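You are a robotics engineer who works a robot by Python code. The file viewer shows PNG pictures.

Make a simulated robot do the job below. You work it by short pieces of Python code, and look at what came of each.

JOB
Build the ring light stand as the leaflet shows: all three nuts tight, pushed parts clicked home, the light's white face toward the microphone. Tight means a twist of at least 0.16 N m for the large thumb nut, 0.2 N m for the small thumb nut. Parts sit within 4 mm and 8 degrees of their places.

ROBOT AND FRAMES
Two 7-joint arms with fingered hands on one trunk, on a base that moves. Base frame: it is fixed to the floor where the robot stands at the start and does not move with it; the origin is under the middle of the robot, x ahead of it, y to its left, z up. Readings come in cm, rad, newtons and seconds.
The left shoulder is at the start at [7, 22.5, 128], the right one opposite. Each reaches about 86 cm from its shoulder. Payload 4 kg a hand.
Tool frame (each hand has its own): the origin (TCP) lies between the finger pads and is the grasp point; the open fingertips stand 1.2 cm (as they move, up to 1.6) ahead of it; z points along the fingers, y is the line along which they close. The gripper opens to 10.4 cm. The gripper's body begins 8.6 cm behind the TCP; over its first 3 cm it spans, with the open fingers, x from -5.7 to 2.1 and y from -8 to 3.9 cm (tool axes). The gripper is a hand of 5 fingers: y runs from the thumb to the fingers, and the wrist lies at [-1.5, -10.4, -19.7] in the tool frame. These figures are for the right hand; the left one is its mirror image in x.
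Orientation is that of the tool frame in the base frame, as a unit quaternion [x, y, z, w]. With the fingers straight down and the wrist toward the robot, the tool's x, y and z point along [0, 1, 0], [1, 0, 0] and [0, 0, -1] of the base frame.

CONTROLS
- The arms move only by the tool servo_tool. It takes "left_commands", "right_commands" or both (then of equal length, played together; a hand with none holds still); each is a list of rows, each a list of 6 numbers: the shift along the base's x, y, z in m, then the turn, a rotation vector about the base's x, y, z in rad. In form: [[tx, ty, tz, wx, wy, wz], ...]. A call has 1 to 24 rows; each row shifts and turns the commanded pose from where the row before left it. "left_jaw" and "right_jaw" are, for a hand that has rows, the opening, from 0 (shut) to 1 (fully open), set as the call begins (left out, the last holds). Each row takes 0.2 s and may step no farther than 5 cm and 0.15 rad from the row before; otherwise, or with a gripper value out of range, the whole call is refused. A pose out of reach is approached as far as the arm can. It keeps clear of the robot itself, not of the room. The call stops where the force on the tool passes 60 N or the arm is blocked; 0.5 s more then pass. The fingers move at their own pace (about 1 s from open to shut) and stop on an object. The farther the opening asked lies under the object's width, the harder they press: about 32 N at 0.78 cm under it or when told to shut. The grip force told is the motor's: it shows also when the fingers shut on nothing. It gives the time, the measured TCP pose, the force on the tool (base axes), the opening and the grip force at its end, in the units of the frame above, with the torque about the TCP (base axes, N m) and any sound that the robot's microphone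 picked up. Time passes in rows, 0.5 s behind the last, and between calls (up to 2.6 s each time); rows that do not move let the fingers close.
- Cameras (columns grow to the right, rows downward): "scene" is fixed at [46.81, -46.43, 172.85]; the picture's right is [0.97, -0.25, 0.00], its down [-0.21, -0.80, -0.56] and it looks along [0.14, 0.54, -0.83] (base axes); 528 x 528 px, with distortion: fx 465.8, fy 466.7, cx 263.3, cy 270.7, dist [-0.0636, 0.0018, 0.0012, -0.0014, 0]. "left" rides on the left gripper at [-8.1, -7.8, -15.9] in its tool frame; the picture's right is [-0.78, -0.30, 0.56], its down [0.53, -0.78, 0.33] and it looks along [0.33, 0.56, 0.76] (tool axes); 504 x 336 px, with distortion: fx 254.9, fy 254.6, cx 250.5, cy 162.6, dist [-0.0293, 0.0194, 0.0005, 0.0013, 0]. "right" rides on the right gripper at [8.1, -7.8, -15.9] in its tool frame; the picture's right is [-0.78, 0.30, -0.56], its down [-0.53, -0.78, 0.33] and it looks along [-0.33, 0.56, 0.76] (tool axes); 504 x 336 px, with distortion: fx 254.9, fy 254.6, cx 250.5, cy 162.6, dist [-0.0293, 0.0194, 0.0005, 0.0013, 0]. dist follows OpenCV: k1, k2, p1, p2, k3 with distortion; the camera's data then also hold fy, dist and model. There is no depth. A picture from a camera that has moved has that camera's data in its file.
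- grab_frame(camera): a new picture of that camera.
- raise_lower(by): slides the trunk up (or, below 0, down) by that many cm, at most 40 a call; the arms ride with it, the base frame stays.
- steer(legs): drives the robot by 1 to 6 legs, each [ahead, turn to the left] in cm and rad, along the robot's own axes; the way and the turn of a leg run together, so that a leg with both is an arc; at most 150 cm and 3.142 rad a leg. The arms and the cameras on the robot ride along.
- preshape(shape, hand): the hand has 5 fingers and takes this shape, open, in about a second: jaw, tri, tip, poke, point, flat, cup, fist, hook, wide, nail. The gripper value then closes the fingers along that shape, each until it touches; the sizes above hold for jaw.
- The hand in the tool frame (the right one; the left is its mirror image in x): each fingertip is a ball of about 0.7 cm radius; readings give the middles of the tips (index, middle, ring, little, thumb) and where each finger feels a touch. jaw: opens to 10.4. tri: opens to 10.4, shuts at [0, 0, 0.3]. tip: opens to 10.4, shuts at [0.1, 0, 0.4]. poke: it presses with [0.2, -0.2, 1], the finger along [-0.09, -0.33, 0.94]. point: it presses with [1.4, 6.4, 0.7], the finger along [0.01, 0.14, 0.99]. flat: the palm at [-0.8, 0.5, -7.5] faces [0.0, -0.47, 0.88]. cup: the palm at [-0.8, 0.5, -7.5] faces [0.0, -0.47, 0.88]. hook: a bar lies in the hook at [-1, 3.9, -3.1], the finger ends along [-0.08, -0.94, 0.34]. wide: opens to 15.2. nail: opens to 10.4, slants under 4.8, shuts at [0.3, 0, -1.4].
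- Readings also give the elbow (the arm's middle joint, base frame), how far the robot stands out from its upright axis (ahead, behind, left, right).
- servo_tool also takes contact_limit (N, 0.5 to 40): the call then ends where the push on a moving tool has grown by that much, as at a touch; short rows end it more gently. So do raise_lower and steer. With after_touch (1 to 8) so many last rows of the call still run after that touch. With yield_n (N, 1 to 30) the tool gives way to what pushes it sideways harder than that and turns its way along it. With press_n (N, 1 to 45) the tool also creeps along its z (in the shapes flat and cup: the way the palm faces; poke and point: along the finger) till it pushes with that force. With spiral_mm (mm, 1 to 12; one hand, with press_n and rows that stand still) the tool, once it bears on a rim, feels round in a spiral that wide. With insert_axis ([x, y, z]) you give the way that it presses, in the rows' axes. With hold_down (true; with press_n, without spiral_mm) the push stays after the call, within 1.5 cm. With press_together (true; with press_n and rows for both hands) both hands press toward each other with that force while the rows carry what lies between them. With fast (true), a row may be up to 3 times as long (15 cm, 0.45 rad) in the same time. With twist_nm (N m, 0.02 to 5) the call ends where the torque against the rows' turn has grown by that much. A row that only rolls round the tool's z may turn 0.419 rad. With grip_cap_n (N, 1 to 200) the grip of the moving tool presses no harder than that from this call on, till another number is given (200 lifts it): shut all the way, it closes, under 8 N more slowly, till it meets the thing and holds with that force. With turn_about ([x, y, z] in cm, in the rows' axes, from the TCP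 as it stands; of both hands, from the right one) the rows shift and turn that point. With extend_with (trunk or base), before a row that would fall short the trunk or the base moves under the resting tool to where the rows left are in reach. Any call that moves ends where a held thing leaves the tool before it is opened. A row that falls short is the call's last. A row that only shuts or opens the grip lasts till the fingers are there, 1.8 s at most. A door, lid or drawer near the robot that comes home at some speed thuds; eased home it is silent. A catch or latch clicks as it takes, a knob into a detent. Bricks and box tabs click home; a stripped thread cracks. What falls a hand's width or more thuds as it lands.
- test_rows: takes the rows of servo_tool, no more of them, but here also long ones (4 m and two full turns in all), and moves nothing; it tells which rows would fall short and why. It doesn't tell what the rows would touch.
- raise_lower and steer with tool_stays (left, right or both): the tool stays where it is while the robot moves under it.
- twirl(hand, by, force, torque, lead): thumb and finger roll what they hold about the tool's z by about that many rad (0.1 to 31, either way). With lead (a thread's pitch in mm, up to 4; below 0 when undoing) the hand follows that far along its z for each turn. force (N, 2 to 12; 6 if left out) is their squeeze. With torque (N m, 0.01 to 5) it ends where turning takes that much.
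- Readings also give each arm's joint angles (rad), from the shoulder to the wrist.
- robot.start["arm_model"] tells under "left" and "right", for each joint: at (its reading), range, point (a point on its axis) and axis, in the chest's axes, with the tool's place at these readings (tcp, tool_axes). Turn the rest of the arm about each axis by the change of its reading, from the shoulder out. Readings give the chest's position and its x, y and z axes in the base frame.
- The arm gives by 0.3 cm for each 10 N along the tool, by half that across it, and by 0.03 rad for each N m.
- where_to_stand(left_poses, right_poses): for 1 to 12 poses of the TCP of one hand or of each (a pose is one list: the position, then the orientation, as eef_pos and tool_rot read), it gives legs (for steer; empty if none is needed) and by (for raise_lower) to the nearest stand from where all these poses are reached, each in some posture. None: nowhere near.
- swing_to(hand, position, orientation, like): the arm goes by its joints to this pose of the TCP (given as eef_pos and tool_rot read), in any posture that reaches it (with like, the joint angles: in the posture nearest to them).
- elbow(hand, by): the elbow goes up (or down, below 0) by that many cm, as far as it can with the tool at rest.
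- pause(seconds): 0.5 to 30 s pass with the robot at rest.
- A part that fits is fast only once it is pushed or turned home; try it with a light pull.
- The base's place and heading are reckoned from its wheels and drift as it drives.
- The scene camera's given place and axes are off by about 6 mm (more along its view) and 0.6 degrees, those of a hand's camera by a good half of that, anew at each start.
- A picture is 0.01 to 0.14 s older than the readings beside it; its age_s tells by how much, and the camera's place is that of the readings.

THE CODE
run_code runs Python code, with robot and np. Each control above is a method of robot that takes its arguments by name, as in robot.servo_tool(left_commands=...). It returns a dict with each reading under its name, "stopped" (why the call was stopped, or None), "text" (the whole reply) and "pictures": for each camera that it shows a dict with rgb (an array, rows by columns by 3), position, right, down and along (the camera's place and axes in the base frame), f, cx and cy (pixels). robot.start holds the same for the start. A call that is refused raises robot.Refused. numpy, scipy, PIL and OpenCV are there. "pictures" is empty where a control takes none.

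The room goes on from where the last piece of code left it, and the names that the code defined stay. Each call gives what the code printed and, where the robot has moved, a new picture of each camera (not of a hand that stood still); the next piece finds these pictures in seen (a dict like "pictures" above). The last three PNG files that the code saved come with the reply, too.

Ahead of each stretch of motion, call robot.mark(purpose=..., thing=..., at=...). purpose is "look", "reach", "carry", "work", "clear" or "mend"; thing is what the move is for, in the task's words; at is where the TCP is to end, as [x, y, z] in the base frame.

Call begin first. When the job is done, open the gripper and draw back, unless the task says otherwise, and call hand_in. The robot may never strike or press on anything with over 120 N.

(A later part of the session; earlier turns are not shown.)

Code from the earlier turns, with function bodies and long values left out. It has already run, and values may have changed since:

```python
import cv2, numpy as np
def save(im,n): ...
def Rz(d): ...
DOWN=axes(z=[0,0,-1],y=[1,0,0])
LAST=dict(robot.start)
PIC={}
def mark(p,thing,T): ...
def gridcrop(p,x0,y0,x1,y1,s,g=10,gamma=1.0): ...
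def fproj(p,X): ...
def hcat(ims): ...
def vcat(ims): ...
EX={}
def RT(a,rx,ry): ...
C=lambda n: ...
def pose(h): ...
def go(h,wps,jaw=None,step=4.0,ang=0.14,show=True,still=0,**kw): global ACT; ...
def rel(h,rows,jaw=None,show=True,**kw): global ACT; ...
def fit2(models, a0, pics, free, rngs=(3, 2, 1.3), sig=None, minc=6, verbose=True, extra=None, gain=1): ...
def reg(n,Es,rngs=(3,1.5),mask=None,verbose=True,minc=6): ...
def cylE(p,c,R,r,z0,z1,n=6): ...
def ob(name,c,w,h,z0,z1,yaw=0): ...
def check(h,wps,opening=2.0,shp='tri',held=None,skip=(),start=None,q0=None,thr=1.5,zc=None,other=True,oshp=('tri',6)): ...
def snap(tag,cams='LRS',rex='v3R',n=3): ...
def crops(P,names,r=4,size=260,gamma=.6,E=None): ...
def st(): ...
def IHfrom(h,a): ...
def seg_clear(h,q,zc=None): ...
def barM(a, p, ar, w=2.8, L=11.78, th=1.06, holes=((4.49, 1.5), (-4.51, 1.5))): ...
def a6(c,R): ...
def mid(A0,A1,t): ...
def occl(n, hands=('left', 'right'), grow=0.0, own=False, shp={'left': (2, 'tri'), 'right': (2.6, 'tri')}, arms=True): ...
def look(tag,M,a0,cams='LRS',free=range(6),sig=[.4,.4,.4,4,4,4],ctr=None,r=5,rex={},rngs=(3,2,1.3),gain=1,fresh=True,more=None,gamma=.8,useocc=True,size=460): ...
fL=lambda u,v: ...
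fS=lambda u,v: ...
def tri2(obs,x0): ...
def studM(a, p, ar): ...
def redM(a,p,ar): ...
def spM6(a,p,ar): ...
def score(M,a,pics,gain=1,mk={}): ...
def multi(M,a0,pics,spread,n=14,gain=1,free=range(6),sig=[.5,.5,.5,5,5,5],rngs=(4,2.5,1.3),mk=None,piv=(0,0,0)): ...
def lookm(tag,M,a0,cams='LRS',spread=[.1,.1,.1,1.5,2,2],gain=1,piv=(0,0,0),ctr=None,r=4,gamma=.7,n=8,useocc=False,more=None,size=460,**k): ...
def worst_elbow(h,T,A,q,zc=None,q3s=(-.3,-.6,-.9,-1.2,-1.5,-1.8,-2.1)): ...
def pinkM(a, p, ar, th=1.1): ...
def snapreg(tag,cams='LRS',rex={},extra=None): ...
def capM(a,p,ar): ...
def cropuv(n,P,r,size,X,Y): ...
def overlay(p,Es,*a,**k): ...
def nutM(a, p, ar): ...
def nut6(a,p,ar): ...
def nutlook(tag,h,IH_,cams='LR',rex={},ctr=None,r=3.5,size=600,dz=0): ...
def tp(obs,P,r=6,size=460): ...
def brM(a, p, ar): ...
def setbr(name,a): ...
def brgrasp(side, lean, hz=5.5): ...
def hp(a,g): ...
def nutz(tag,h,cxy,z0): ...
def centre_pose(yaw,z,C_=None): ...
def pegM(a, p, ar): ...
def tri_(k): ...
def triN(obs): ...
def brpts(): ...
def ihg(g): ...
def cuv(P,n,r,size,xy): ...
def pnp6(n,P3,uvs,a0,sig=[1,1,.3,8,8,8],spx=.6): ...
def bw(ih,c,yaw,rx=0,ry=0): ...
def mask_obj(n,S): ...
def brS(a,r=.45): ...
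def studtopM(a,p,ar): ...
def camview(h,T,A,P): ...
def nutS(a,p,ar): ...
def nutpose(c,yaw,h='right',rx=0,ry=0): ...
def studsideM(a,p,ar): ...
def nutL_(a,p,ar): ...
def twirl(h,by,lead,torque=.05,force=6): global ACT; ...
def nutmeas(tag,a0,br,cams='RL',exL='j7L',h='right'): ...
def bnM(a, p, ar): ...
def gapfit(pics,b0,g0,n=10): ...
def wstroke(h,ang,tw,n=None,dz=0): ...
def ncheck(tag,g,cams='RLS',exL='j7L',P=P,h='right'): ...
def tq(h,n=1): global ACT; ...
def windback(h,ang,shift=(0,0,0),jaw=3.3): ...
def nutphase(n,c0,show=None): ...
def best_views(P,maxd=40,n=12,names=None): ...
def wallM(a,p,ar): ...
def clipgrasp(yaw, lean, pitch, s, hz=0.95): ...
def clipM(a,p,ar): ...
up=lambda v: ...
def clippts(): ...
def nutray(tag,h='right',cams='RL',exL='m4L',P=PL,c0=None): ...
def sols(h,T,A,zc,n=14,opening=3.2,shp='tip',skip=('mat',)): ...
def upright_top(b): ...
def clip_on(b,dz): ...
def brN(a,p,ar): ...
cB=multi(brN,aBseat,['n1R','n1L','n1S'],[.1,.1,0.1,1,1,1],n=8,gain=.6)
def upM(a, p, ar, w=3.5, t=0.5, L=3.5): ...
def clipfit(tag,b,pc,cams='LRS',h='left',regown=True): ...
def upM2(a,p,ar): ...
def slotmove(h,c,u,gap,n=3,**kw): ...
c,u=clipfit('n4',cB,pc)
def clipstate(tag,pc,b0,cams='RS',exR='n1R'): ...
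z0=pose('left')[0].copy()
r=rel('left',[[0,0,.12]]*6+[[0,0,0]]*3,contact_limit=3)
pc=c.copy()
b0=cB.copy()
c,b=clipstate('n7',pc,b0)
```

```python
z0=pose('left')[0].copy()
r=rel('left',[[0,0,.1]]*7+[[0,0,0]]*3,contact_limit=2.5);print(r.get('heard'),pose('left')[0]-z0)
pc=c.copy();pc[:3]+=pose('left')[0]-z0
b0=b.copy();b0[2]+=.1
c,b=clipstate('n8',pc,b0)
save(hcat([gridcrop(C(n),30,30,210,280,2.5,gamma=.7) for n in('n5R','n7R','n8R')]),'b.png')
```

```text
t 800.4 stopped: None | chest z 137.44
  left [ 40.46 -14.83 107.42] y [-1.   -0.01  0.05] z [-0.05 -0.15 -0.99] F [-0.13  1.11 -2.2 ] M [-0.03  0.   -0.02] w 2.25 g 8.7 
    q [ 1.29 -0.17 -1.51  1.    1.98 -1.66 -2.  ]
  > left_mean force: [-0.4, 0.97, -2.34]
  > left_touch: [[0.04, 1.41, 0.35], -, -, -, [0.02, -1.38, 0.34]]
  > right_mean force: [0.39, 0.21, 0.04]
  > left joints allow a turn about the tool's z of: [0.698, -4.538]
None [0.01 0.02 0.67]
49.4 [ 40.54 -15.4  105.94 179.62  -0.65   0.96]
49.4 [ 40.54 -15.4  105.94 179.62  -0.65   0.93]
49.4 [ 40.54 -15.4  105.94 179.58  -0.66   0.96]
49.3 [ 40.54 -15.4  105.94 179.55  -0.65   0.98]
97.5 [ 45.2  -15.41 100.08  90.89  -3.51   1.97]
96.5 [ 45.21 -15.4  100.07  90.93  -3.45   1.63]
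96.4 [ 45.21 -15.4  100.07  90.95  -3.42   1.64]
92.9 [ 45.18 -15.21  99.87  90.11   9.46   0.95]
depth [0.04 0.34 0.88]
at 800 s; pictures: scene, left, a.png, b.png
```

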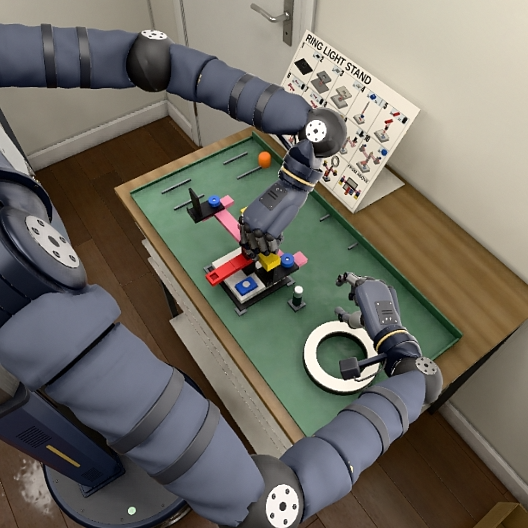

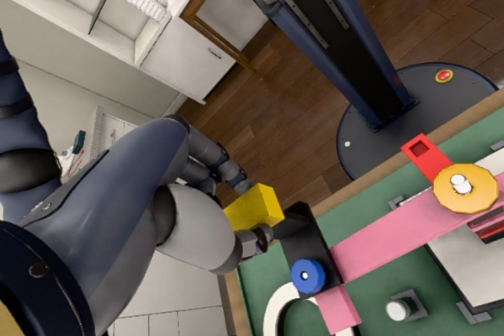

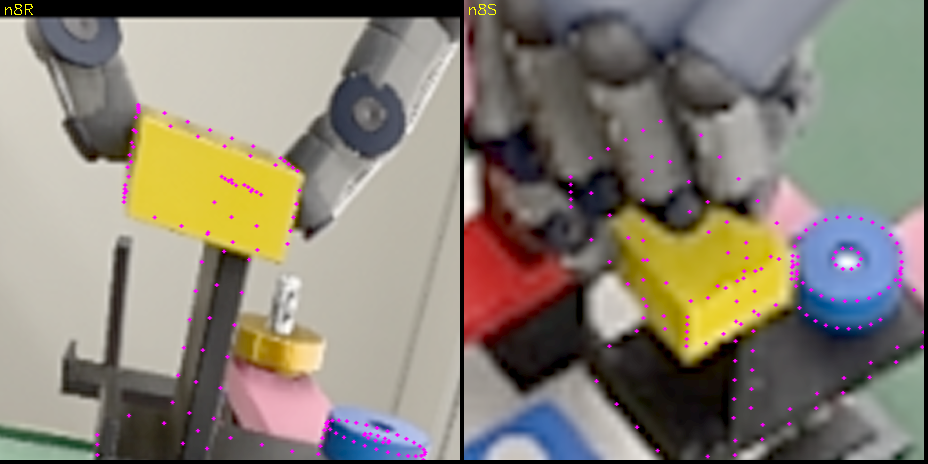

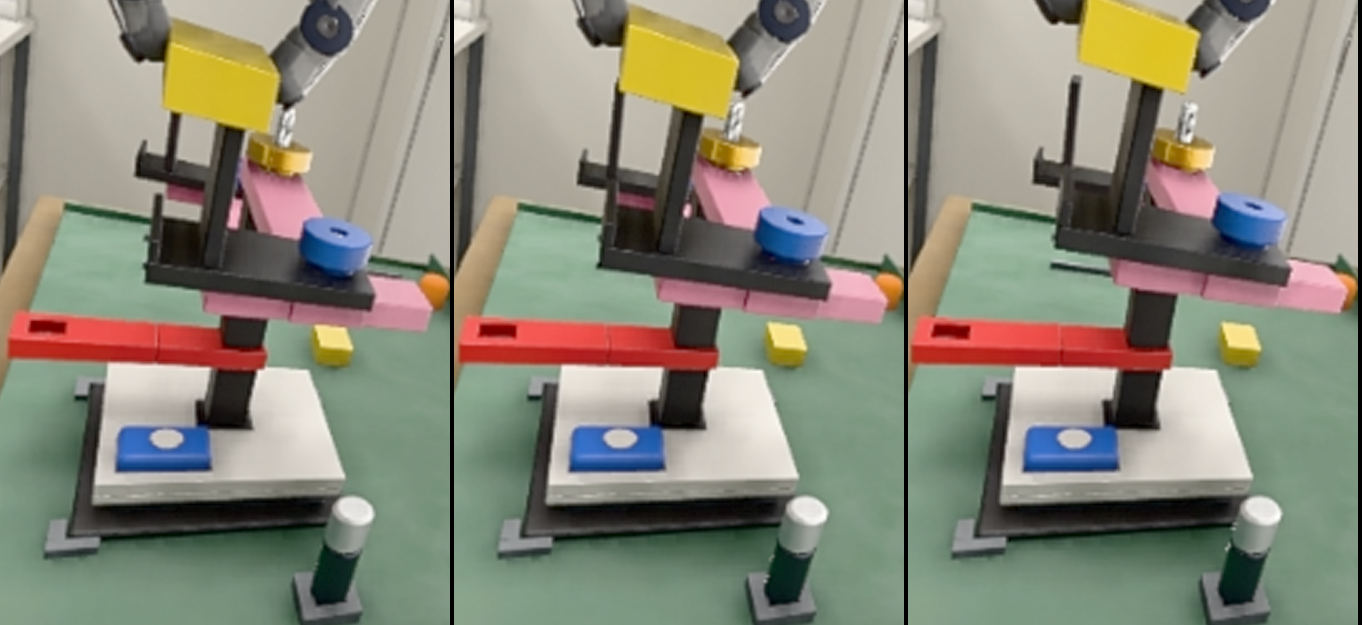

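```python
def asmM(a,p,ar):
    # bracket pose, depth of the clip on the upright, clip's side shifts
    def cl(a):
        c,R=upright_top(a);Rc=R@Rz(90);return a6(c+Rc@[.61+a[7],a[8],-a[6]],Rc)
    E=brN(a,p,ar);Er=brN(ar,p,ar);cr_=cl(ar);R=RT(*cr_[3:6])
    # drop bracket points that the clip hides
    o=R.T@(p['position']-cr_[:3]);X=(Er[:,:3]-cr_[:3])@R;hid=np.zeros(len(X),bool)
    for t in np.linspace(0,.35,60):
        Y=X+(o-X)*t;hid|=(abs(Y[:,0])<1.55)&(abs(Y[:,1])<2.35)&(Y[:,2]>-.12)&(Y[:,2]<1.8)
    return np.vstack([E[~hid],clipM(cl(a),p,cr_),clipM(cl(a),p,cr_)])
def asmfit(pics,b0,d0,n=10,mk=None,spread=[.08,.08,.15,.8,1.2,.8,.12,0,0]):
    out=[];rg=np.random.default_rng(3)
    for i in range(n):
        a=np.r_[b0[:6],d0,0,0]+(rg.normal(size=9)*spread if i else 0)
        a=fit2(asmM,a,pics,range(9),rngs=(4,2.5,1.3),sig=[.3,.3,.5,2,3,2,.6,.05,.05],gain=.7,verbose=False,extra=mk);out.append((score(asmM,a,pics,.7,mk or{}),a))
    out.sort(key=lambda o:-o[0])
    for s,a in out[:2]:print(pics,round(s,1),a)
    return out[0][1]
AS={}
for t,z,rx in(('n5',99.2,3.8),('n6',98.7,6.2),('n7',99.9,2),('n8',100.5,-.6)):
    AS[t]=asmfit([t+'R'],np.r_[45.3,-15.1+.06*(rx-3.5),z,90,rx,0],1.2,n=14)
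save(hcat([crops([42.5,-15.3,102.8],[t+'R'],r=5,size=345,gamma=.6,E=lambda p:[asmM(AS[t],p,AS[t])]) for t in AS]),'a.png')
save(hcat([gridcrop(C(t+'R'),85,35,150,150,5.3,gamma=.55) for t in AS]),'b.png')
```

```text
['n5R'] 130.1 [ 45.27 -15.19  99.37  89.44   4.09  -0.47   1.13  -0.1   -0.  ]
['n5R'] 130.0 [ 45.27 -15.2   99.37  89.46   4.12  -0.44   1.13  -0.1   -0.  ]
['n6R'] 135.2 [ 45.3  -15.14  98.84  89.86   7.09  -1.17   1.27  -0.06  -0.06]
['n6R'] 135.0 [ 45.3  -15.13  98.84  89.91   7.1   -1.2    1.26  -0.06  -0.06]
['n7R'] 125.9 [ 45.19 -15.29  99.85  89.36   3.15   1.36   1.31  -0.04  -0.  ]
['n7R'] 125.7 [ 45.19 -15.3   99.85  89.36   3.17   1.35   1.31  -0.04  -0.  ]
['n8R'] 128.9 [ 45.26 -15.23 100.39  90.08   0.44   0.56   1.13  -0.1    0.01]
['n8R'] 128.2 [ 45.25 -15.22 100.39  90.1    0.48   0.68   1.14  -0.09   0.02]
at 800 s; pictures: a.png, b.png
```

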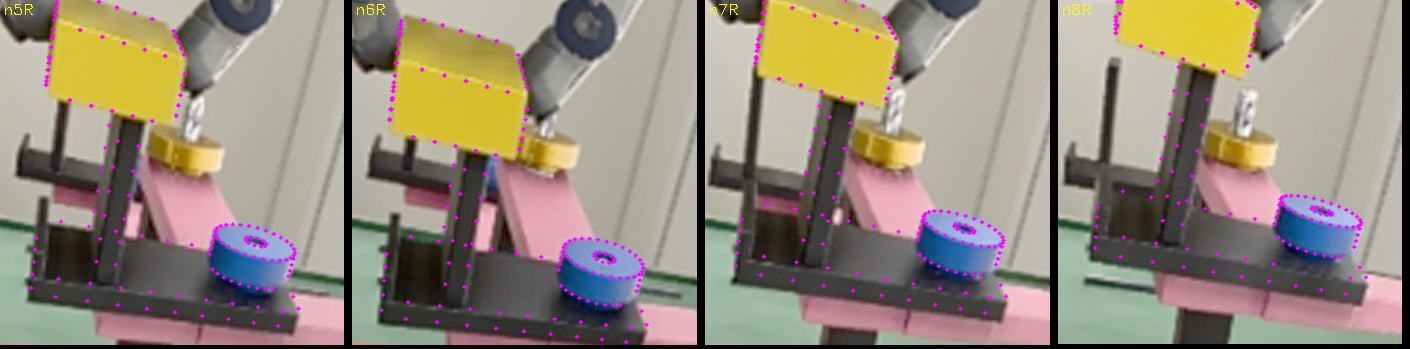

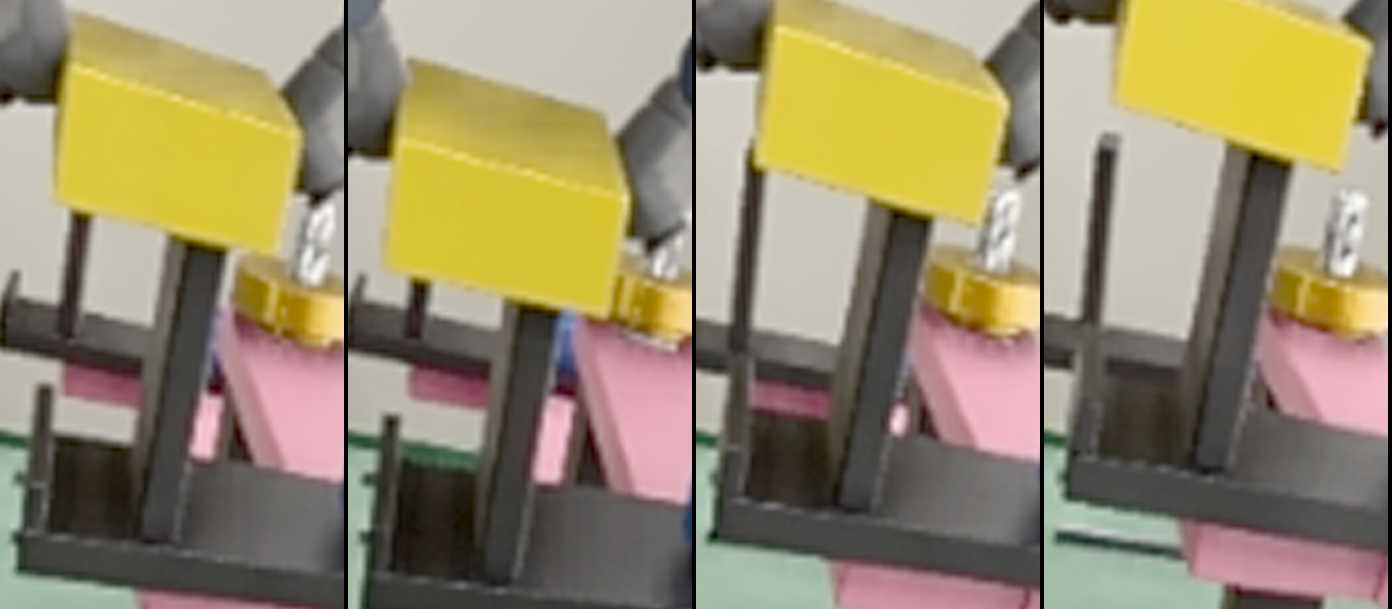

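```python
z0=pose('left')[0].copy()
r=rel('left',[[0,0,.1]]*5+[[0,0,0]]*3,contact_limit=2.2);print(r.get('heard'),pose('left')[0]-z0)
snap('n9','LRS',rex=None,n=4);EX['n9R']=EX['n1R']
for z,d,rx in((100.7,1.2,-1),(99.6,.0,3)):AS['n9']=asmfit(['n9R'],np.r_[45.25,-15.2,z,90,rx,0],d,n=8)
save(hcat([gridcrop(C(t+'R'),30,10,210,280,2.5,gamma=.7) for t in('n7','n8','n9')]),'b.png')
```

```text
t 801.9 stopped: stopped in row 5 (left hand): the force on the tool changed by as much as was asked; the commanded pose now lies on the row's line, as far along as the tool got | chest z 137.44
  left [ 40.6  -14.77 107.61] y [-1.   -0.01  0.05] z [-0.05 -0.15 -0.99] F [-0.45  1.97 -1.9 ] M [-0.05  0.05  0.  ] w 2.25 g 9.1 
    q [ 1.3  -0.17 -1.5   1.    1.98 -1.67 -1.99]
  > left_touch: [[-0.01, 1.31, 0.45], -, -, -, [0.02, -1.53, 0.26]]
  > left joints allow a turn about the tool's z of: [0.698, -4.538]
  > stopped in row 5 (left hand): the force on the tool changed by as much as was asked; the commanded pose now lies on the row's line, as far along as the tool got
None [0.13 0.06 0.19]
['n9R'] 125.0 [ 45.12 -15.59 100.55  89.39  -2.2    2.26   1.18  -0.05   0.01]
['n9R'] 124.2 [ 45.12 -15.56 100.54  89.38  -2.13   2.41   1.19  -0.04   0.02]
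['n9R'] 96.7 [ 45.15 -15.49  99.71  89.33  -0.13   1.55   0.33  -0.09   0.01]
['n9R'] 96.4 [ 45.12 -15.55  99.72  89.25  -0.1    1.81   0.37  -0.08   0.  ]
at 802 s; pictures: scene, b.png
```

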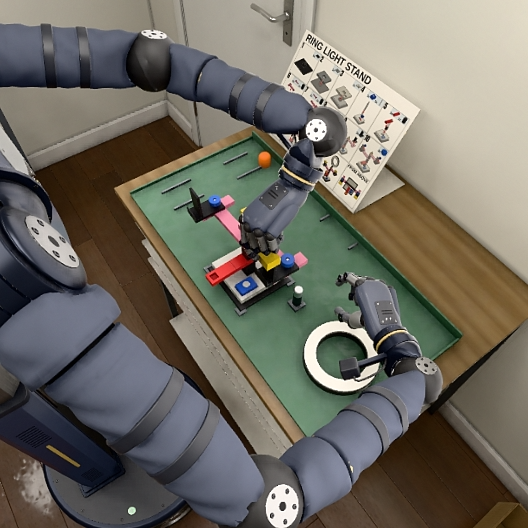

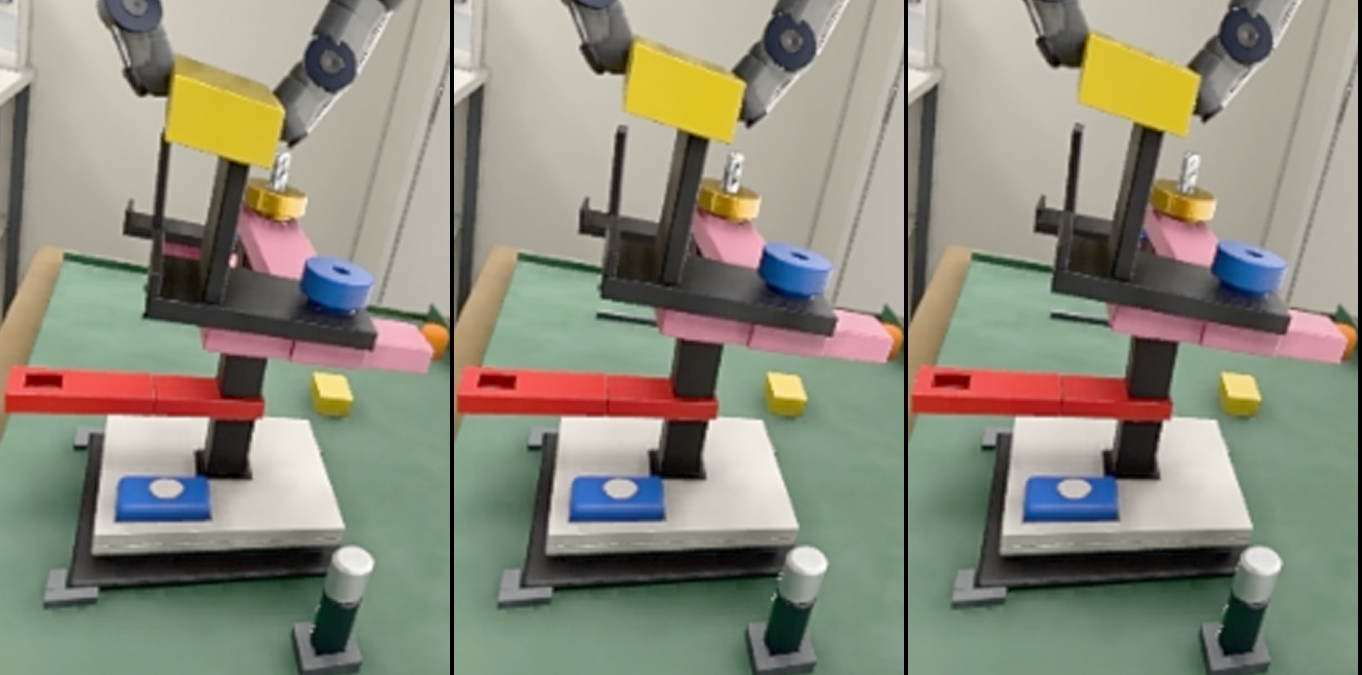

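```python
def shift(n0,n1,P,r=9):
    p=C(n0);u,v=np.round(fproj(p,np.array([P],float))[0]).astype(int);rx,ry=(r,r) if np.isscalar(r) else r
    a=PIC[n0]['f32'][v-ry:v+ry+1,u-rx:u+rx+1].astype(np.float32);b_=PIC[n1]['f32'].astype(np.float32)
    best=None
    big=b_[v-ry-8:v+ry+9,u-rx-8:u+rx+9];m=cv2.matchTemplate(big,a,cv2.TM_CCOEFF_NORMED);j,i=np.unravel_index(m.argmax(),m.shape)
    def pk_(l,c_,r_):return .5*(l-r_)/(l-2*c_+r_)
    du=i-8+(pk_(m[j,i-1],m[j,i],m[j,i+1]) if 0<i<16 else 0);dv=j-8+(pk_(m[j-1,i],m[j,i],m[j+1,i]) if 0<j<16 else 0)
    d=(np.array(P)-p['position'])@p['along'];return '(%5.2f %5.2f|%.2f)'%(du*d/p['f'],dv*d/p['f'],m.max())
pts={'stud':([44.76,-2.55,101.6],(6,9)),'redtip':([34.5,-2.9,89],(10,7)),'collar':([44.76,-3.5,84.3],(10,6)),'remote':([41.5,-5.7,84.5],(16,9)),'basecorner':([38,-9.3,81],(10,8)),'mic':([49.35,-14.95,83],(10,10))}
print('       ',list(pts))
for t in('n2','n3','n4','n5','n6','n7','n8','n9'):print(t,*[shift('n1R',t+'R',*v) for v in pts.values()])
pts={'stud':([44.76,-2.55,101.6],(8,9)),'redtip':([34.5,-2.9,89],(10,7)),'collar':([44.76,-1.5,84.3],(10,6)),'basecorner':([38,4.3,81],(10,8)),'yel2':([54.7,12.3,82],(12,10))}
print('       ',list(pts))
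for t in('m5','m6','m7','m8','m9','m10','m11','n1'):print(t,*[shift('m4L',t+'L',*v) for v in pts.values()])
```

```text
['stud', 'redtip', 'collar', 'remote', 'basecorner', 'mic']
n2 (-0.03 -0.02|0.81) (-0.06  0.03|0.97) (-0.01  0.12|0.98) (-0.03  0.05|0.96) (-0.02  0.04|0.94) (-0.06  0.07|0.94)
n3 (-0.01  0.00|0.97) ( 0.00 -0.01|0.99) (-0.01  0.02|1.00) ( 0.01 -0.02|0.99) (-0.01 -0.02|0.98) (-0.01 -0.01|0.96)
n4 ( 0.00  0.00|0.97) ( 0.00  0.01|0.99) (-0.01  0.02|1.00) ( 0.01 -0.01|0.99) (-0.00 -0.02|0.98) (-0.02 -0.00|0.96)
n5 ( 0.01  0.01|0.90) ( 0.01  0.02|0.99) ( 0.00  0.02|1.00) ( 0.02 -0.01|0.99) ( 0.01 -0.01|0.98) (-0.00  0.01|0.98)
n6 ( 0.17 -0.05|0.40) ( 0.07 -0.02|0.98) ( 0.01  0.03|0.99) ( 0.03 -0.01|0.99) ( 0.01 -0.02|0.98) ( 0.00  0.01|0.98)
n7 (-0.26 -0.28|0.77) (-0.18  0.24|0.96) (-0.03  0.03|0.99) (-0.01 -0.01|0.99) (-0.01 -0.02|0.99) (-0.01  0.00|0.95)
n8 (-0.29 -0.22|0.86) (-0.21  0.26|0.96) (-0.04  0.03|0.99) (-0.01 -0.01|0.99) (-0.02 -0.02|0.99) (-0.02 -0.01|0.96)
n9 (-0.22 -0.15|0.79) (-0.19  0.25|0.96) (-0.03  0.03|0.99) (-0.01 -0.00|0.99) (-0.01 -0.01|0.99) (-0.01  0.02|0.95)
        ['stud', 'redtip', 'collar', 'basecorner', 'yel2']
m5 (-0.07  0.04|0.84) (-0.07  0.02|0.99) (-0.07  0.04|0.99) (-0.06  0.03|0.97) (-0.04  0.00|1.00)
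m6 ( 0.01  0.05|0.81) (-0.08  0.02|0.98) (-0.07  0.05|0.99) (-0.07  0.04|0.97) (-0.04  0.01|1.00)
m7 (-0.04  0.05|0.85) (-0.07  0.05|0.97) (-0.06  0.04|0.99) (-0.05  0.03|0.98) (-0.01  0.01|1.00)
m8 (-0.08  0.06|0.85) (-0.07  0.04|0.97) (-0.06  0.04|0.99) (-0.05  0.03|0.98) (-0.01  0.01|1.00)
m9 (-0.10  0.06|0.85) (-0.04  0.07|0.96) (-0.05  0.04|0.99) (-0.05  0.03|0.98) ( 0.00  0.01|1.00)
m10 (-0.09  0.05|0.83) (-0.06  0.05|0.97) (-0.04  0.03|0.99) (-0.03  0.02|0.99) ( 0.01  0.01|1.00)
m11 (-0.03  0.05|0.83) ( 0.02  0.07|0.96) (-0.02  0.03|0.99) (-0.00  0.03|0.98) ( 0.00  0.00|1.00)
n1 (-0.06  0.03|0.84) (-0.04  0.05|0.97) (-0.03  0.03|0.99) (-0.03  0.02|0.98) ( 0.00  0.01|1.00)
at 802 s; pictures: none, as the robot has not moved
```

```python
T,A=pose('left')
mark('clear','yellow clip',[40.5,-14.9,110])
r=rel('left',[[-.03,-.03,-.27]]*5+[[0,0,0]]*2,contact_limit=4)
r=rel('left',[[0,0,0]],jaw=4.0/10.4)
snap('o1','LRS',rex=None,n=4);EX['o1R']=EX['n1R']
pts={'stud':([44.76,-2.55,101.6],(6,9)),'redtip':([34.5,-2.9,89],(10,7)),'collar':([44.76,-3.5,84.3],(10,6)),'remote':([41.5,-5.7,84.5],(16,9))}
print(*[shift('n1R','o1R',*v) for v in pts.values()])
AS['o1']=asmfit(['o1R'],np.r_[45.2,-15.2,99.3,90,3.5,0],1.2,n=10)
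save(hcat([gridcrop(C(t+'R'),30,10,210,280,2.5,gamma=.7) for t in('n1','o1')]),'b.png')
```

```text
t 803.7 stopped: None | chest z 137.44
  left [ 40.41 -14.92 106.27] y [-1.   -0.01  0.05] z [-0.05 -0.15 -0.99] F [ 0.35 -1.08 -0.4 ] M [0.   0.03 0.04] w 2.27 g 9.2 
    q [ 1.27 -0.18 -1.51  0.99  1.96 -1.65 -2.  ]
  > left_mean force: [-0.45, -0.04, -0.39]
  > left_touch: [[0.02, 1.35, 0.35], -, -, -, [-0.04, -1.42, 0.31]]
  > right_mean force: [0.1, -0.06, 0.35]
  > left joints allow a turn about the tool's z of: [0.698, -4.538]
t 805.2 stopped: None | chest z 137.44
  left [ 40.38 -14.92 106.3 ] y [-1.   -0.01  0.05] z [-0.05 -0.15 -0.99] F [-0.23 -0.34  0.2 ] M [-0.01  0.01 -0.03] w 3.84 g 0.1 
    q [ 1.27 -0.18 -1.51  0.99  1.96 -1.65 -2.  ]
  > left_mean force: [-0.08, 0.23, -0.24]
  > right_mean force: [0.08, -0.14, 0.04]
  > left joints allow a turn about the tool's z of: [0.698, -4.538]
(-0.39 -0.22|0.86) (-0.23  0.23|0.97) (-0.04  0.03|0.99) ( 0.01 -0.01|0.99)
['o1R'] 61.5 [ 45.38 -15.66  99.09  90.09   6.03  -1.39   1.17  -0.07   0.02]
['o1R'] 57.6 [ 44.73 -14.97  98.88  91.52   2.37   3.58   1.36  -0.08   0.  ]
at 805 s; pictures: scene, left, b.png
```

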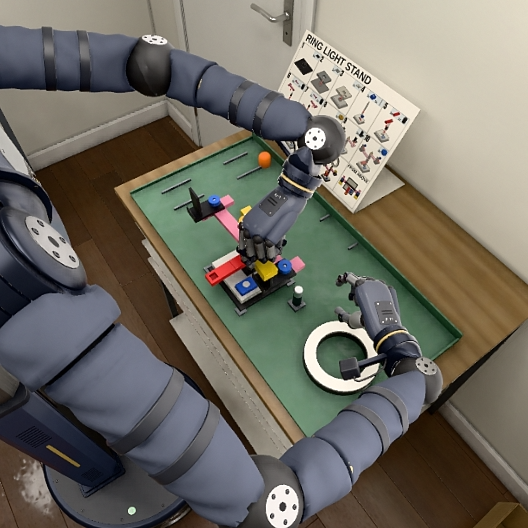

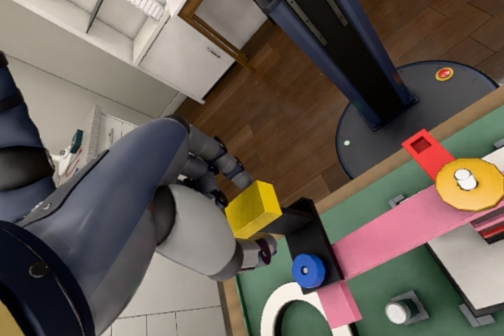

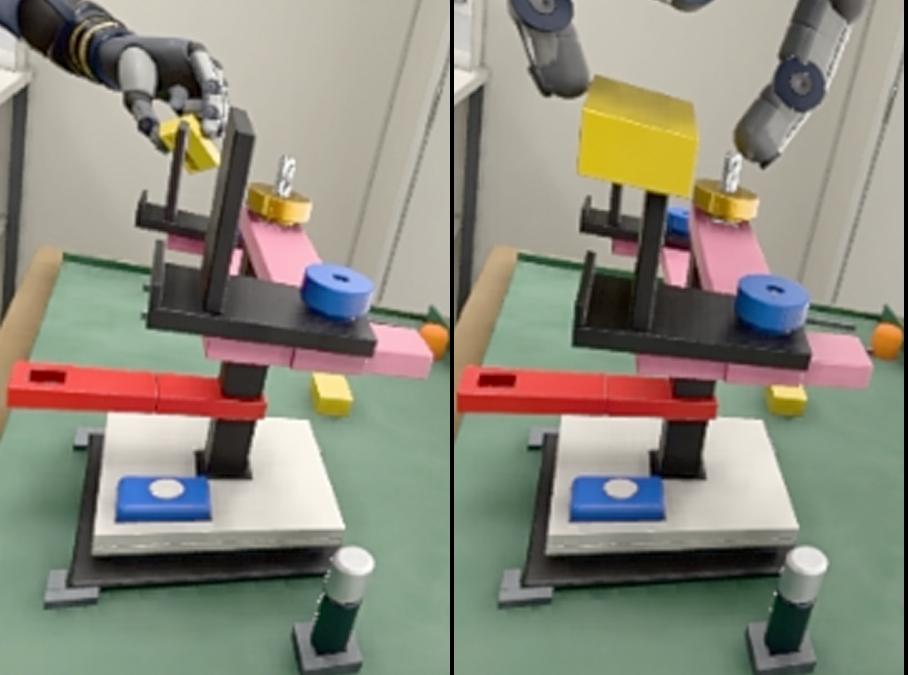

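```python
def ptopM(a,p,ar):
    # large nut's top centre, with the stud above it
    R=RT(0,a[4],a[5]);n_=np.r_[a[:3]-R@[0,0,1.0],0,a[4],a[5],1.57,1.0,0];Rr=RT(0,ar[4],ar[5]);nr=np.r_[ar[:3]-Rr@[0,0,1.0],0,ar[4],ar[5],1.57,1.0,0]
    return np.vstack([nutM(n_,p,nr),cylE(p,a[:3],R,.35,.3,1.8,n=6),cylE(p,n_[:3],R,1.57,.15,.85,n=3)])
p0=multi(ptopM,np.r_[44.76,-2.55,101,0,0,0],['n1R','n1L','n1S'],[.1,.1,.1,0,1,1],n=5,free=[0,1,2,4,5],sig=[1,1,1,2,2])
EX['o1L']=EX['n4L'].copy();reg('o1L',st(),rngs=(3,1.5,1.2),mask=mask_obj('o1L',np.vstack([brS(cB,.8),[[40,-15.3,105.5,3]]])))
p1=multi(ptopM,p0+[-.35,0,0,0,0,-1],['o1R','o1L'],[.15,.2,.1,0,1,1],n=8,free=[0,1,2,4,5],sig=[1,1,1,2,2])
save(vcat([crops(p0[:3],['n1R','n1L','n1S'],r=3,size=400,E=lambda p:[ptopM(p0,p,p0)]),crops(p0[:3],['o1R','o1L'],r=3,size=400,E=lambda p:[ptopM(p1,p,p1)])]),'a.png')
```

```text
109.0 [ 44.77  -2.57 101.12   0.    -1.1    0.12]
108.3 [ 44.77  -2.57 101.12   0.    -1.1    0.15]
108.1 [ 44.77  -2.57 101.12   0.    -1.04   0.12]
108.1 [ 44.77  -2.58 101.11   0.    -0.62   0.52]
reg o1L [-0.02  0.03  0.02 -0.03  0.02 -0.06] 31 0.27
64.7 [ 44.4   -2.93 101.39   0.     0.32  -3.16]
64.6 [ 44.4   -2.93 101.39   0.     0.5   -2.96]
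64.6 [ 44.4   -2.93 101.39   0.     0.62  -2.59]
64.4 [ 44.4   -2.93 101.38   0.     0.47  -3.07]
at 805 s; pictures: a.png
```

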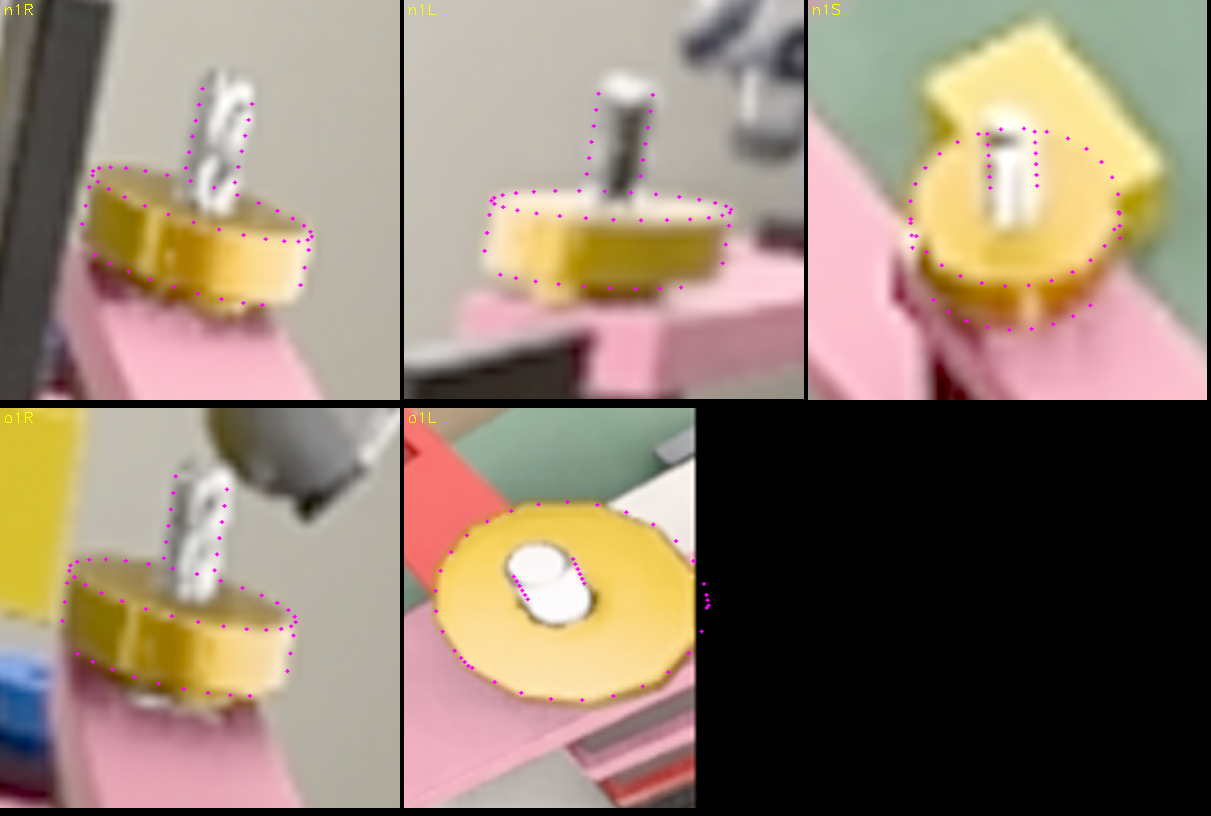

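```python
ob('clipR',[39.8,-15.8],3.2,4.8,103.8,106.2)
T,A=pose('left');Ap=Rz(-160)@DOWN;off=np.array([0,0,0.])
Tp=np.array([44.42,-2.93,104.6])-Ap@[0,-.05,0]
wl=[(T+[0,0,3],A,1.5),(np.array([43.5,-7,109]),mid(A,Ap,.7)),(Tp+[0,0,1.5],Ap),(Tp,Ap,1.)]
check('left',wl,3.0,'tip',skip=('mat',),oshp=('tip',3.6),thr=1.5)
mark('mend','pole',Tp+[0,0,-2.3])
r=go('left',wl[:1],show=False)
r=go('left',wl[1:],jaw=1.9/10.4)
snap('o2','LRS',rex=None,n=4);EX['o2R']=EX['n1R'];EX['o2L']=np.zeros(6)
p2=multi(ptopM,p1,['o2R'],[.1,0,.1,0,1,1],n=4,free=[0,2],sig=[1,1])
p3=multi(ptopM,p2,['o2L'],[.1,.1,0,0,0,0],n=4,free=[0,1],sig=[1,1])
T,A=pose('left');print('stud in tool',A.T@(p3[:3]+[0,0,1]-T),LAST['left_fingertips'])
save(crops(p0[:3]+[0,0,1],['o2L','o2R'],r=4,size=560,E=lambda p:[ptopM(p3,p,p3)]),'a.png')
```

```text
left n 12 ik err 0.00 q [ 1.28  0.16 -1.53  1.24  1.94 -1.57 -1.74] margin 0.22 j 2 other arm 12.4 elbow [ 38.73  25.6  128.01]
    stud 1.1 at 11 [0.0, -2.2, 0.3]
    brBu 1.1 at 0 [0.0, -2.2, 0.3]
    clipR 0.6 at 0 [-0.1, 2.1, 0.4]
t 808.0 stopped: None | chest z 137.63
  left [ 44.31  -2.95 104.59] y [-0.94 -0.34 -0.  ] z [ 0. -0. -1.] F [-0.05 -0.73  0.4 ] M [-0.02  0.02  0.02] w 2.15 g 0.1 
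    q [ 1.29  0.17 -1.56  1.25  1.95 -1.55 -1.74]
  > left joints allow a turn about the tool's z of: [1.571, -4.189]
41.9 [ 44.28  -2.93 101.4    0.     0.35  -2.61]
41.7 [ 44.28  -2.93 101.4    0.     0.32  -3.16]
41.2 [ 44.28  -2.93 101.4    0.     0.36  -3.45]
40.4 [ 44.28  -2.93 101.41   0.     1.23  -2.71]
25.8 [ 44.34  -3.12 101.4    0.     0.35  -2.61]
25.8 [ 44.34  -3.12 101.4    0.     0.35  -2.61]
25.8 [ 44.34  -3.12 101.4    0.     0.35  -2.61]
22.4 [ 44.37  -3.07 101.4    0.     0.35  -2.61]
stud in tool [0.16 0.03 2.19] [[0.07, 1.57, 0.39], [0.79, -0.43, -4.8], [2.52, -0.69, -5.46], [3.69, -0.82, -6.21], [-0.05, -1.77, 0.32]]
at 808 s; pictures: scene, left, a.png
```

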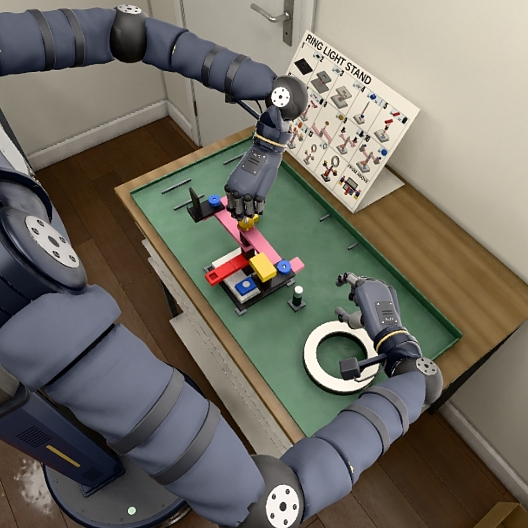

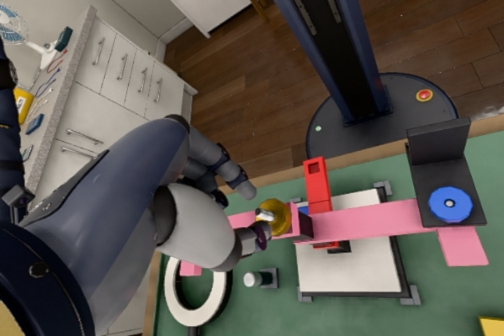

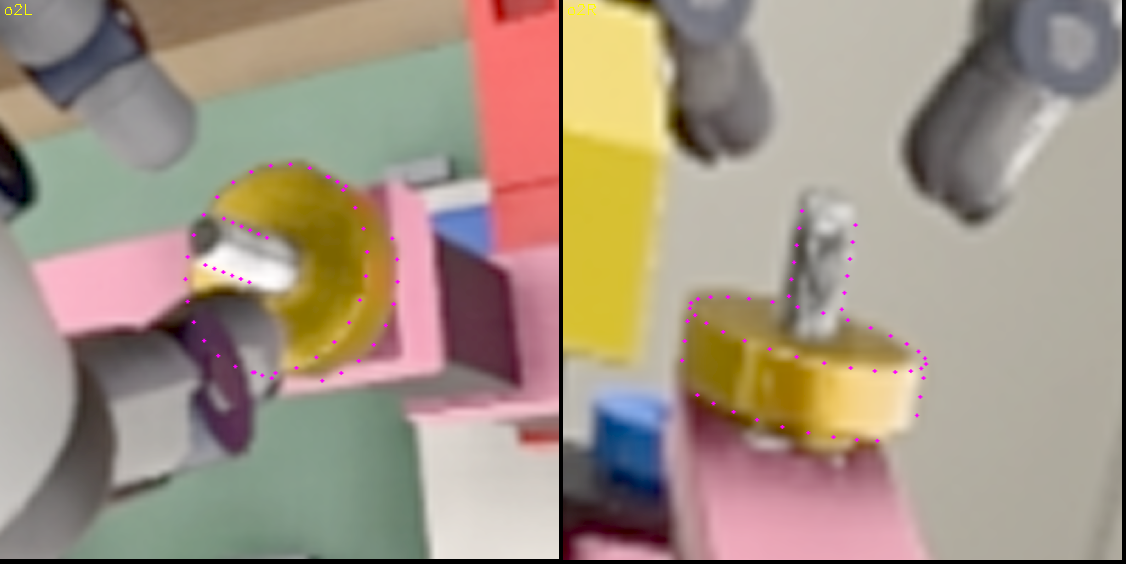

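```python
r=rel('left',[[.03,-.08,-.5],[0,0,-.5],[0,0,-.4],[0,0,-.2],[0,0,-.15],[0,0,-.15],[0,0,-.15],[0,0,-.15],[0,0,-.15]],jaw=1.4/10.4,contact_limit=2.5)
r=rel('left',[[0,0,0]],jaw=0.0,grip_cap_n=4)
snap('o3','LR',rex=None,n=4);EX['o3R']=EX['n1R'];EX['o3L']=np.zeros(6)
reg('o3L',st(),rngs=(3,1.5,1.2),mask=occl('o3L'))
p2=multi(ptopM,p1,['o3R','o3L'],[.1,.1,.1,0,1,1],n=6,free=[0,1,2],sig=[1,1,1])
save(crops(p0[:3]+[0,0,.5],['o3L','o3R'],r=4,size=560,E=lambda p:[ptopM(p2,p,p2)]),'a.png')
```

```text
t 809.9 stopped: stopped in row 7 (left hand): the force on the tool changed by as much as was asked; the commanded pose now lies on the row's line, as far along as the tool got | chest z 137.44
  left [ 44.38  -3.1  102.99] y [-0.94 -0.34  0.  ] z [ 0. -0. -1.] F [0.  0.  1.7] M [-0.01  0.    0.01] w 1.42 g 5.4 
    q [ 1.28  0.15 -1.59  1.22  1.96 -1.52 -1.77]
  > left_touch: [[-0.13, 0.4, 0.18], -, -, -, [-0.13, -0.45, 0.09]]
  > left joints allow a turn about the tool's z of: [1.571, -4.189]
  > stopped in row 7 (left hand): the force on the tool changed by as much as was asked; the commanded pose now lies on the row's line, as far along as the tool got
t 810.6 stopped: None | chest z 137.44
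  left [ 44.38  -3.1  102.99] y [-0.94 -0.34  0.  ] z [ 0. -0. -1.] F [-0.52  0.61  0.9 ] M [-0.02  0.01  0.  ] w 1.15 g 3.0 
    q [ 1.28  0.15 -1.59  1.22  1.96 -1.52 -1.77]
  > left_mean force: [-0.22, 0.01, 1.53]
  > left_touch: [[-0.11, 0.37, 0.36], -, -, -, [-0.1, -0.39, 0.24]]
  > right_mean force: [-0.28, 0.01, -0.24]
  > left joints allow a turn about the tool's z of: [1.571, -4.189]
reg o3L [-0.04 -0.01 -0.08  0.08  0.02  0.09] 66 0.17
68.4 [ 44.41  -2.99 101.39   0.     1.62  -2.15]
68.2 [ 44.4   -3.   101.37   0.     0.36  -3.45]
68.2 [ 44.41  -3.   101.37   0.     0.54  -2.94]
68.0 [ 44.41  -3.   101.37   0.     0.35  -2.61]
at 811 s; pictures: scene, left, a.png
```

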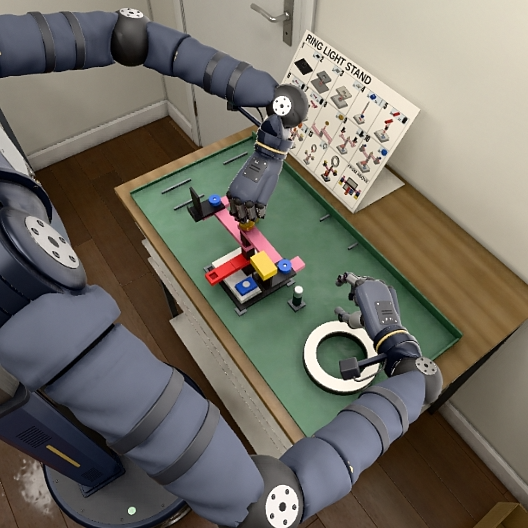

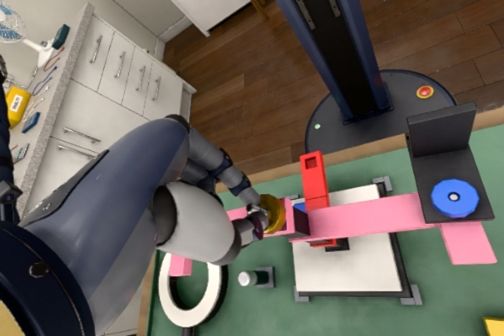

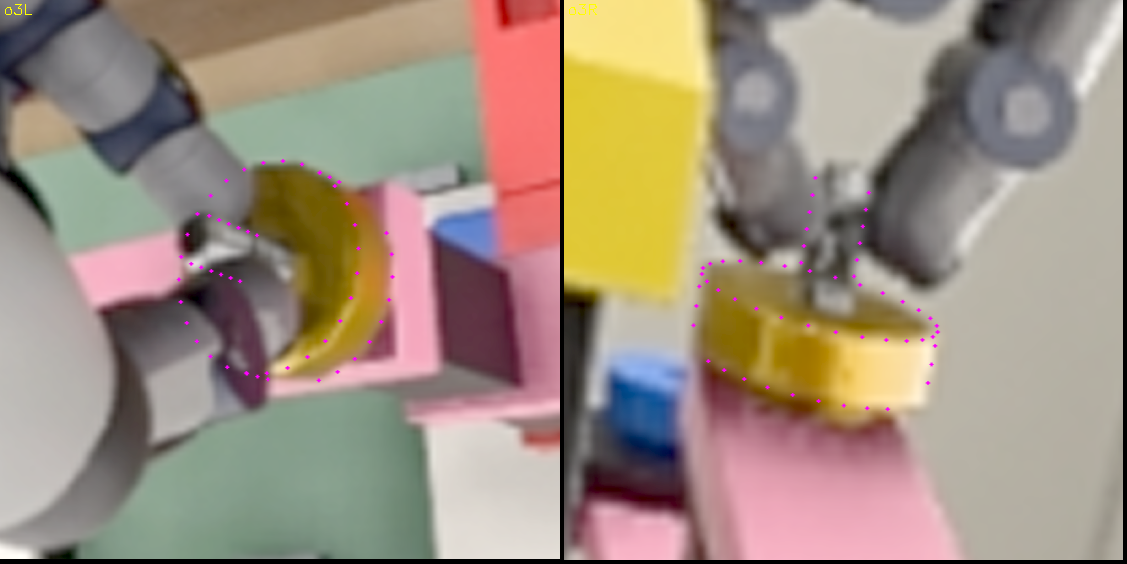

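```python
mark('work','pole',[44.73,-2.68,102.2])
r=rel('left',[[.115,.14,-.08]]*3+[[0,0,0]]*2,contact_limit=5);print(r.get('heard'))
snap('o4','LR',rex=None,n=4);EX['o4R']=EX['n1R'];EX['o4L']=np.zeros(6)
reg('o4L',st(),rngs=(3,1.5,1.2),mask=occl('o4L'))
p2=multi(ptopM,np.r_[44.75,-2.58,101.3,0,0,0],['o4R','o4L'],[.1,.1,.1,0,1,1],n=6,free=[0,1,2],sig=[1,1,1])
if np.hypot(*(p2[:2]-p0[:2]))<.17:
    r=rel('left',[[0,0,-.1]]*11,contact_limit=15);print(r.get('heard'))
    snap('o5','LR',rex=None,n=4);EX['o5R']=EX['n1R'];print(*[shift('n1R','o5R',*v) for v in pts.values()])
    p2=multi(ptopM,p2,['o5R'],[.1,0,.1,0,1,1],n=4,free=[0,2],sig=[1,1])
    save(crops(p0[:3]+[0,0,.5],['n1R','o4R','o5R'],r=4,size=460,E=lambda p:[ptopM(p0,p,p0)]),'a.png')
```

```text
t 811.7 stopped: None | chest z 137.44
  left [ 44.75  -2.68 102.73] y [-0.94 -0.34  0.  ] z [ 0. -0. -1.] F [ 0.59 -0.43  2.5 ] M [-0.03 -0.01  0.  ] w 1.15 g 3.2 
    q [ 1.28  0.16 -1.59  1.21  1.96 -1.53 -1.79]
  > left_mean force: [-0.01, 0.24, 1.42]
  > left_touch: [[-0.21, 0.45, 0.33], -, -, -, [0.0, -0.42, 0.14]]
  > right_mean force: [0.44, 0.28, 0.05]
  > left joints allow a turn about the tool's z of: [1.571, -4.189]
None
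reg o4L [-0.06  0.03 -0.11  0.06 -0.    0.07] 64 0.12
57.6 [ 44.77  -2.58 101.39   0.     0.04  -0.29]
57.6 [ 44.77  -2.57 101.39   0.     0.     0.  ]
57.5 [ 44.75  -2.6  101.39   0.     0.21   0.22]
56.7 [ 44.74  -2.59 101.42   0.     1.29   1.01]
t 814.6 stopped: stopped in row 11 (left hand): the force on the tool changed by as much as was asked; the commanded pose now lies on the row's line, as far along as the tool got | chest z 137.43
  left [ 44.65  -2.58 102.47] y [-0.94 -0.34 -0.  ] z [ 0. -0. -1.] F [0.62 0.84 1.8 ] M [0.   0.   0.01] w 1.09 g 3.6 
    q [ 1.27  0.15 -1.58  1.2   1.95 -1.53 -1.79]
  > left_touch: [[-0.17, 0.45, 0.47], -, -, -, [-0.16, -0.49, 0.29]]
  > left joints allow a turn about the tool's z of: [1.571, -4.189]
  > heard: snap
  > stopped in row 11 (left hand): the force on the tool changed by as much as was asked; the commanded pose now lies on the row's line, as far along as the tool got
snap
(-0.31 -0.65|0.45) (-0.00 -0.02|0.98) ( 0.00  0.04|0.99) ( 0.03  0.03|0.97)
35.3 [ 44.85  -2.58 101.27   0.     0.08  -0.58]
34.4 [ 44.84  -2.58 101.27   0.     0.04  -0.29]
33.2 [ 44.84  -2.58 101.28   0.     0.95   0.15]
33.0 [ 44.85  -2.58 101.28   0.     0.07   0.25]
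at 815 s; pictures: scene, left, a.png
```

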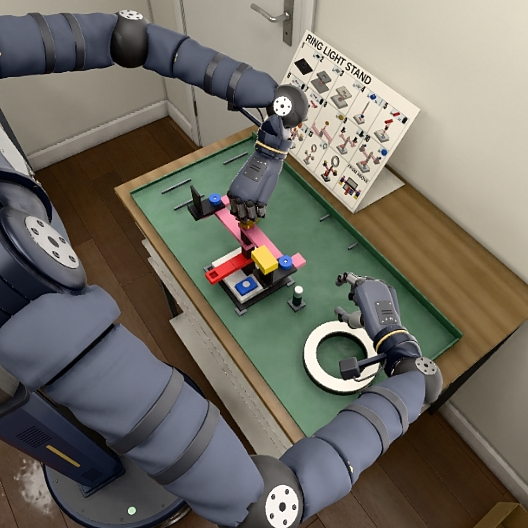

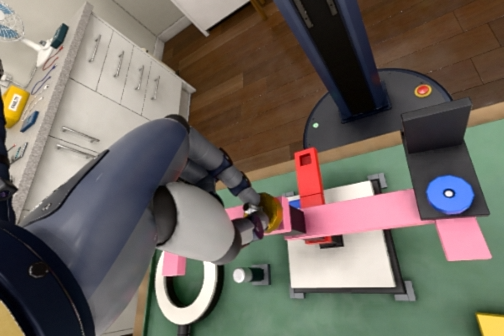

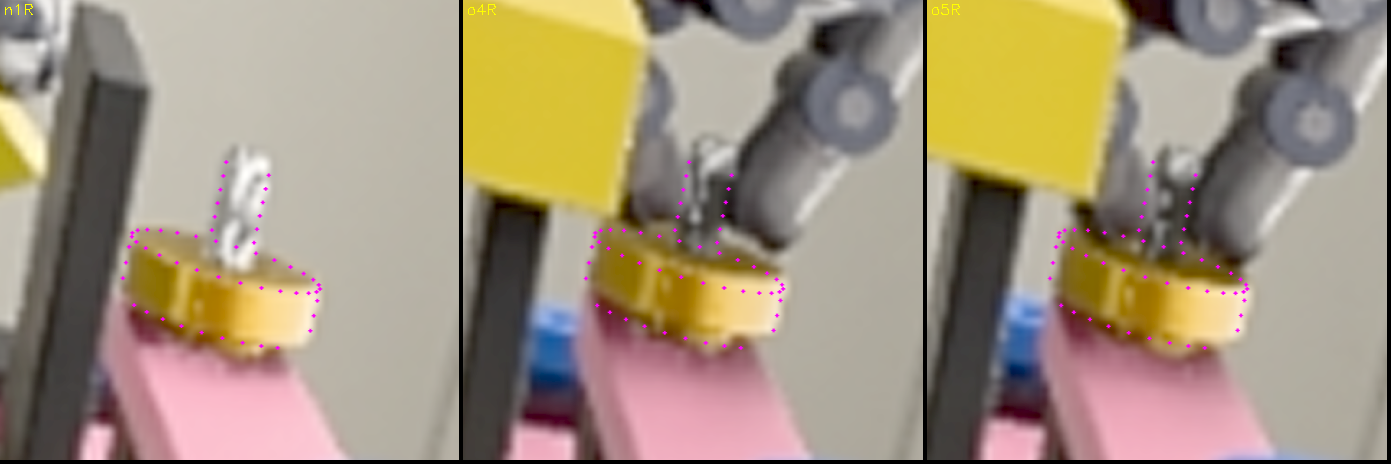

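```python
r=rel('left',[[0,0,0]]*2,jaw=0.0,grip_cap_n=8,show=False)
r=rel('left',[[0,0,.07]]*6+[[0,0,0]]*3,contact_limit=7);print(r.get('heard'))
snap('o6','R',rex=None,n=4);EX['o6R']=EX['n1R']
pts['nut']=([44.76,-3.9,100.6],(9,4))
print(list(pts),*[shift('n1R','o6R',*v) for v in pts.values()])
save(crops(p0[:3]+[0,0,.5],['n1R','o5R','o6R'],r=4,size=460,E=lambda p:[ptopM(p0,p,p0)]),'a.png')
```

```text
t 817.8 stopped: None | chest z 137.49
  left [ 44.65  -2.62 102.83] y [-0.94 -0.34 -0.  ] z [ 0. -0. -1.] F [ 1.02  1.33 -0.1 ] M [ 0.02 -0.02 -0.01] w 1.04 g 8.0 
    q [ 1.27  0.16 -1.58  1.22  1.95 -1.53 -1.78]
  > left_mean force: [0.96, 1.0, 0.04]
  > left_touch: [[-0.08, 0.3, 0.3], -, -, -, [-0.11, -0.4, 0.19]]
  > right_mean force: [-0.11, 0.1, -0.07]
  > left joints allow a turn about the tool's z of: [1.571, -4.189]
None
['stud', 'redtip', 'collar', 'remote', 'nut'] (-0.38 -1.03|0.41) (-0.12 -0.08|0.97) (-0.06  0.01|0.98) (-0.04 -0.02|0.98) (-0.09 -0.01|0.98)
at 818 s; pictures: scene, left, a.png
```

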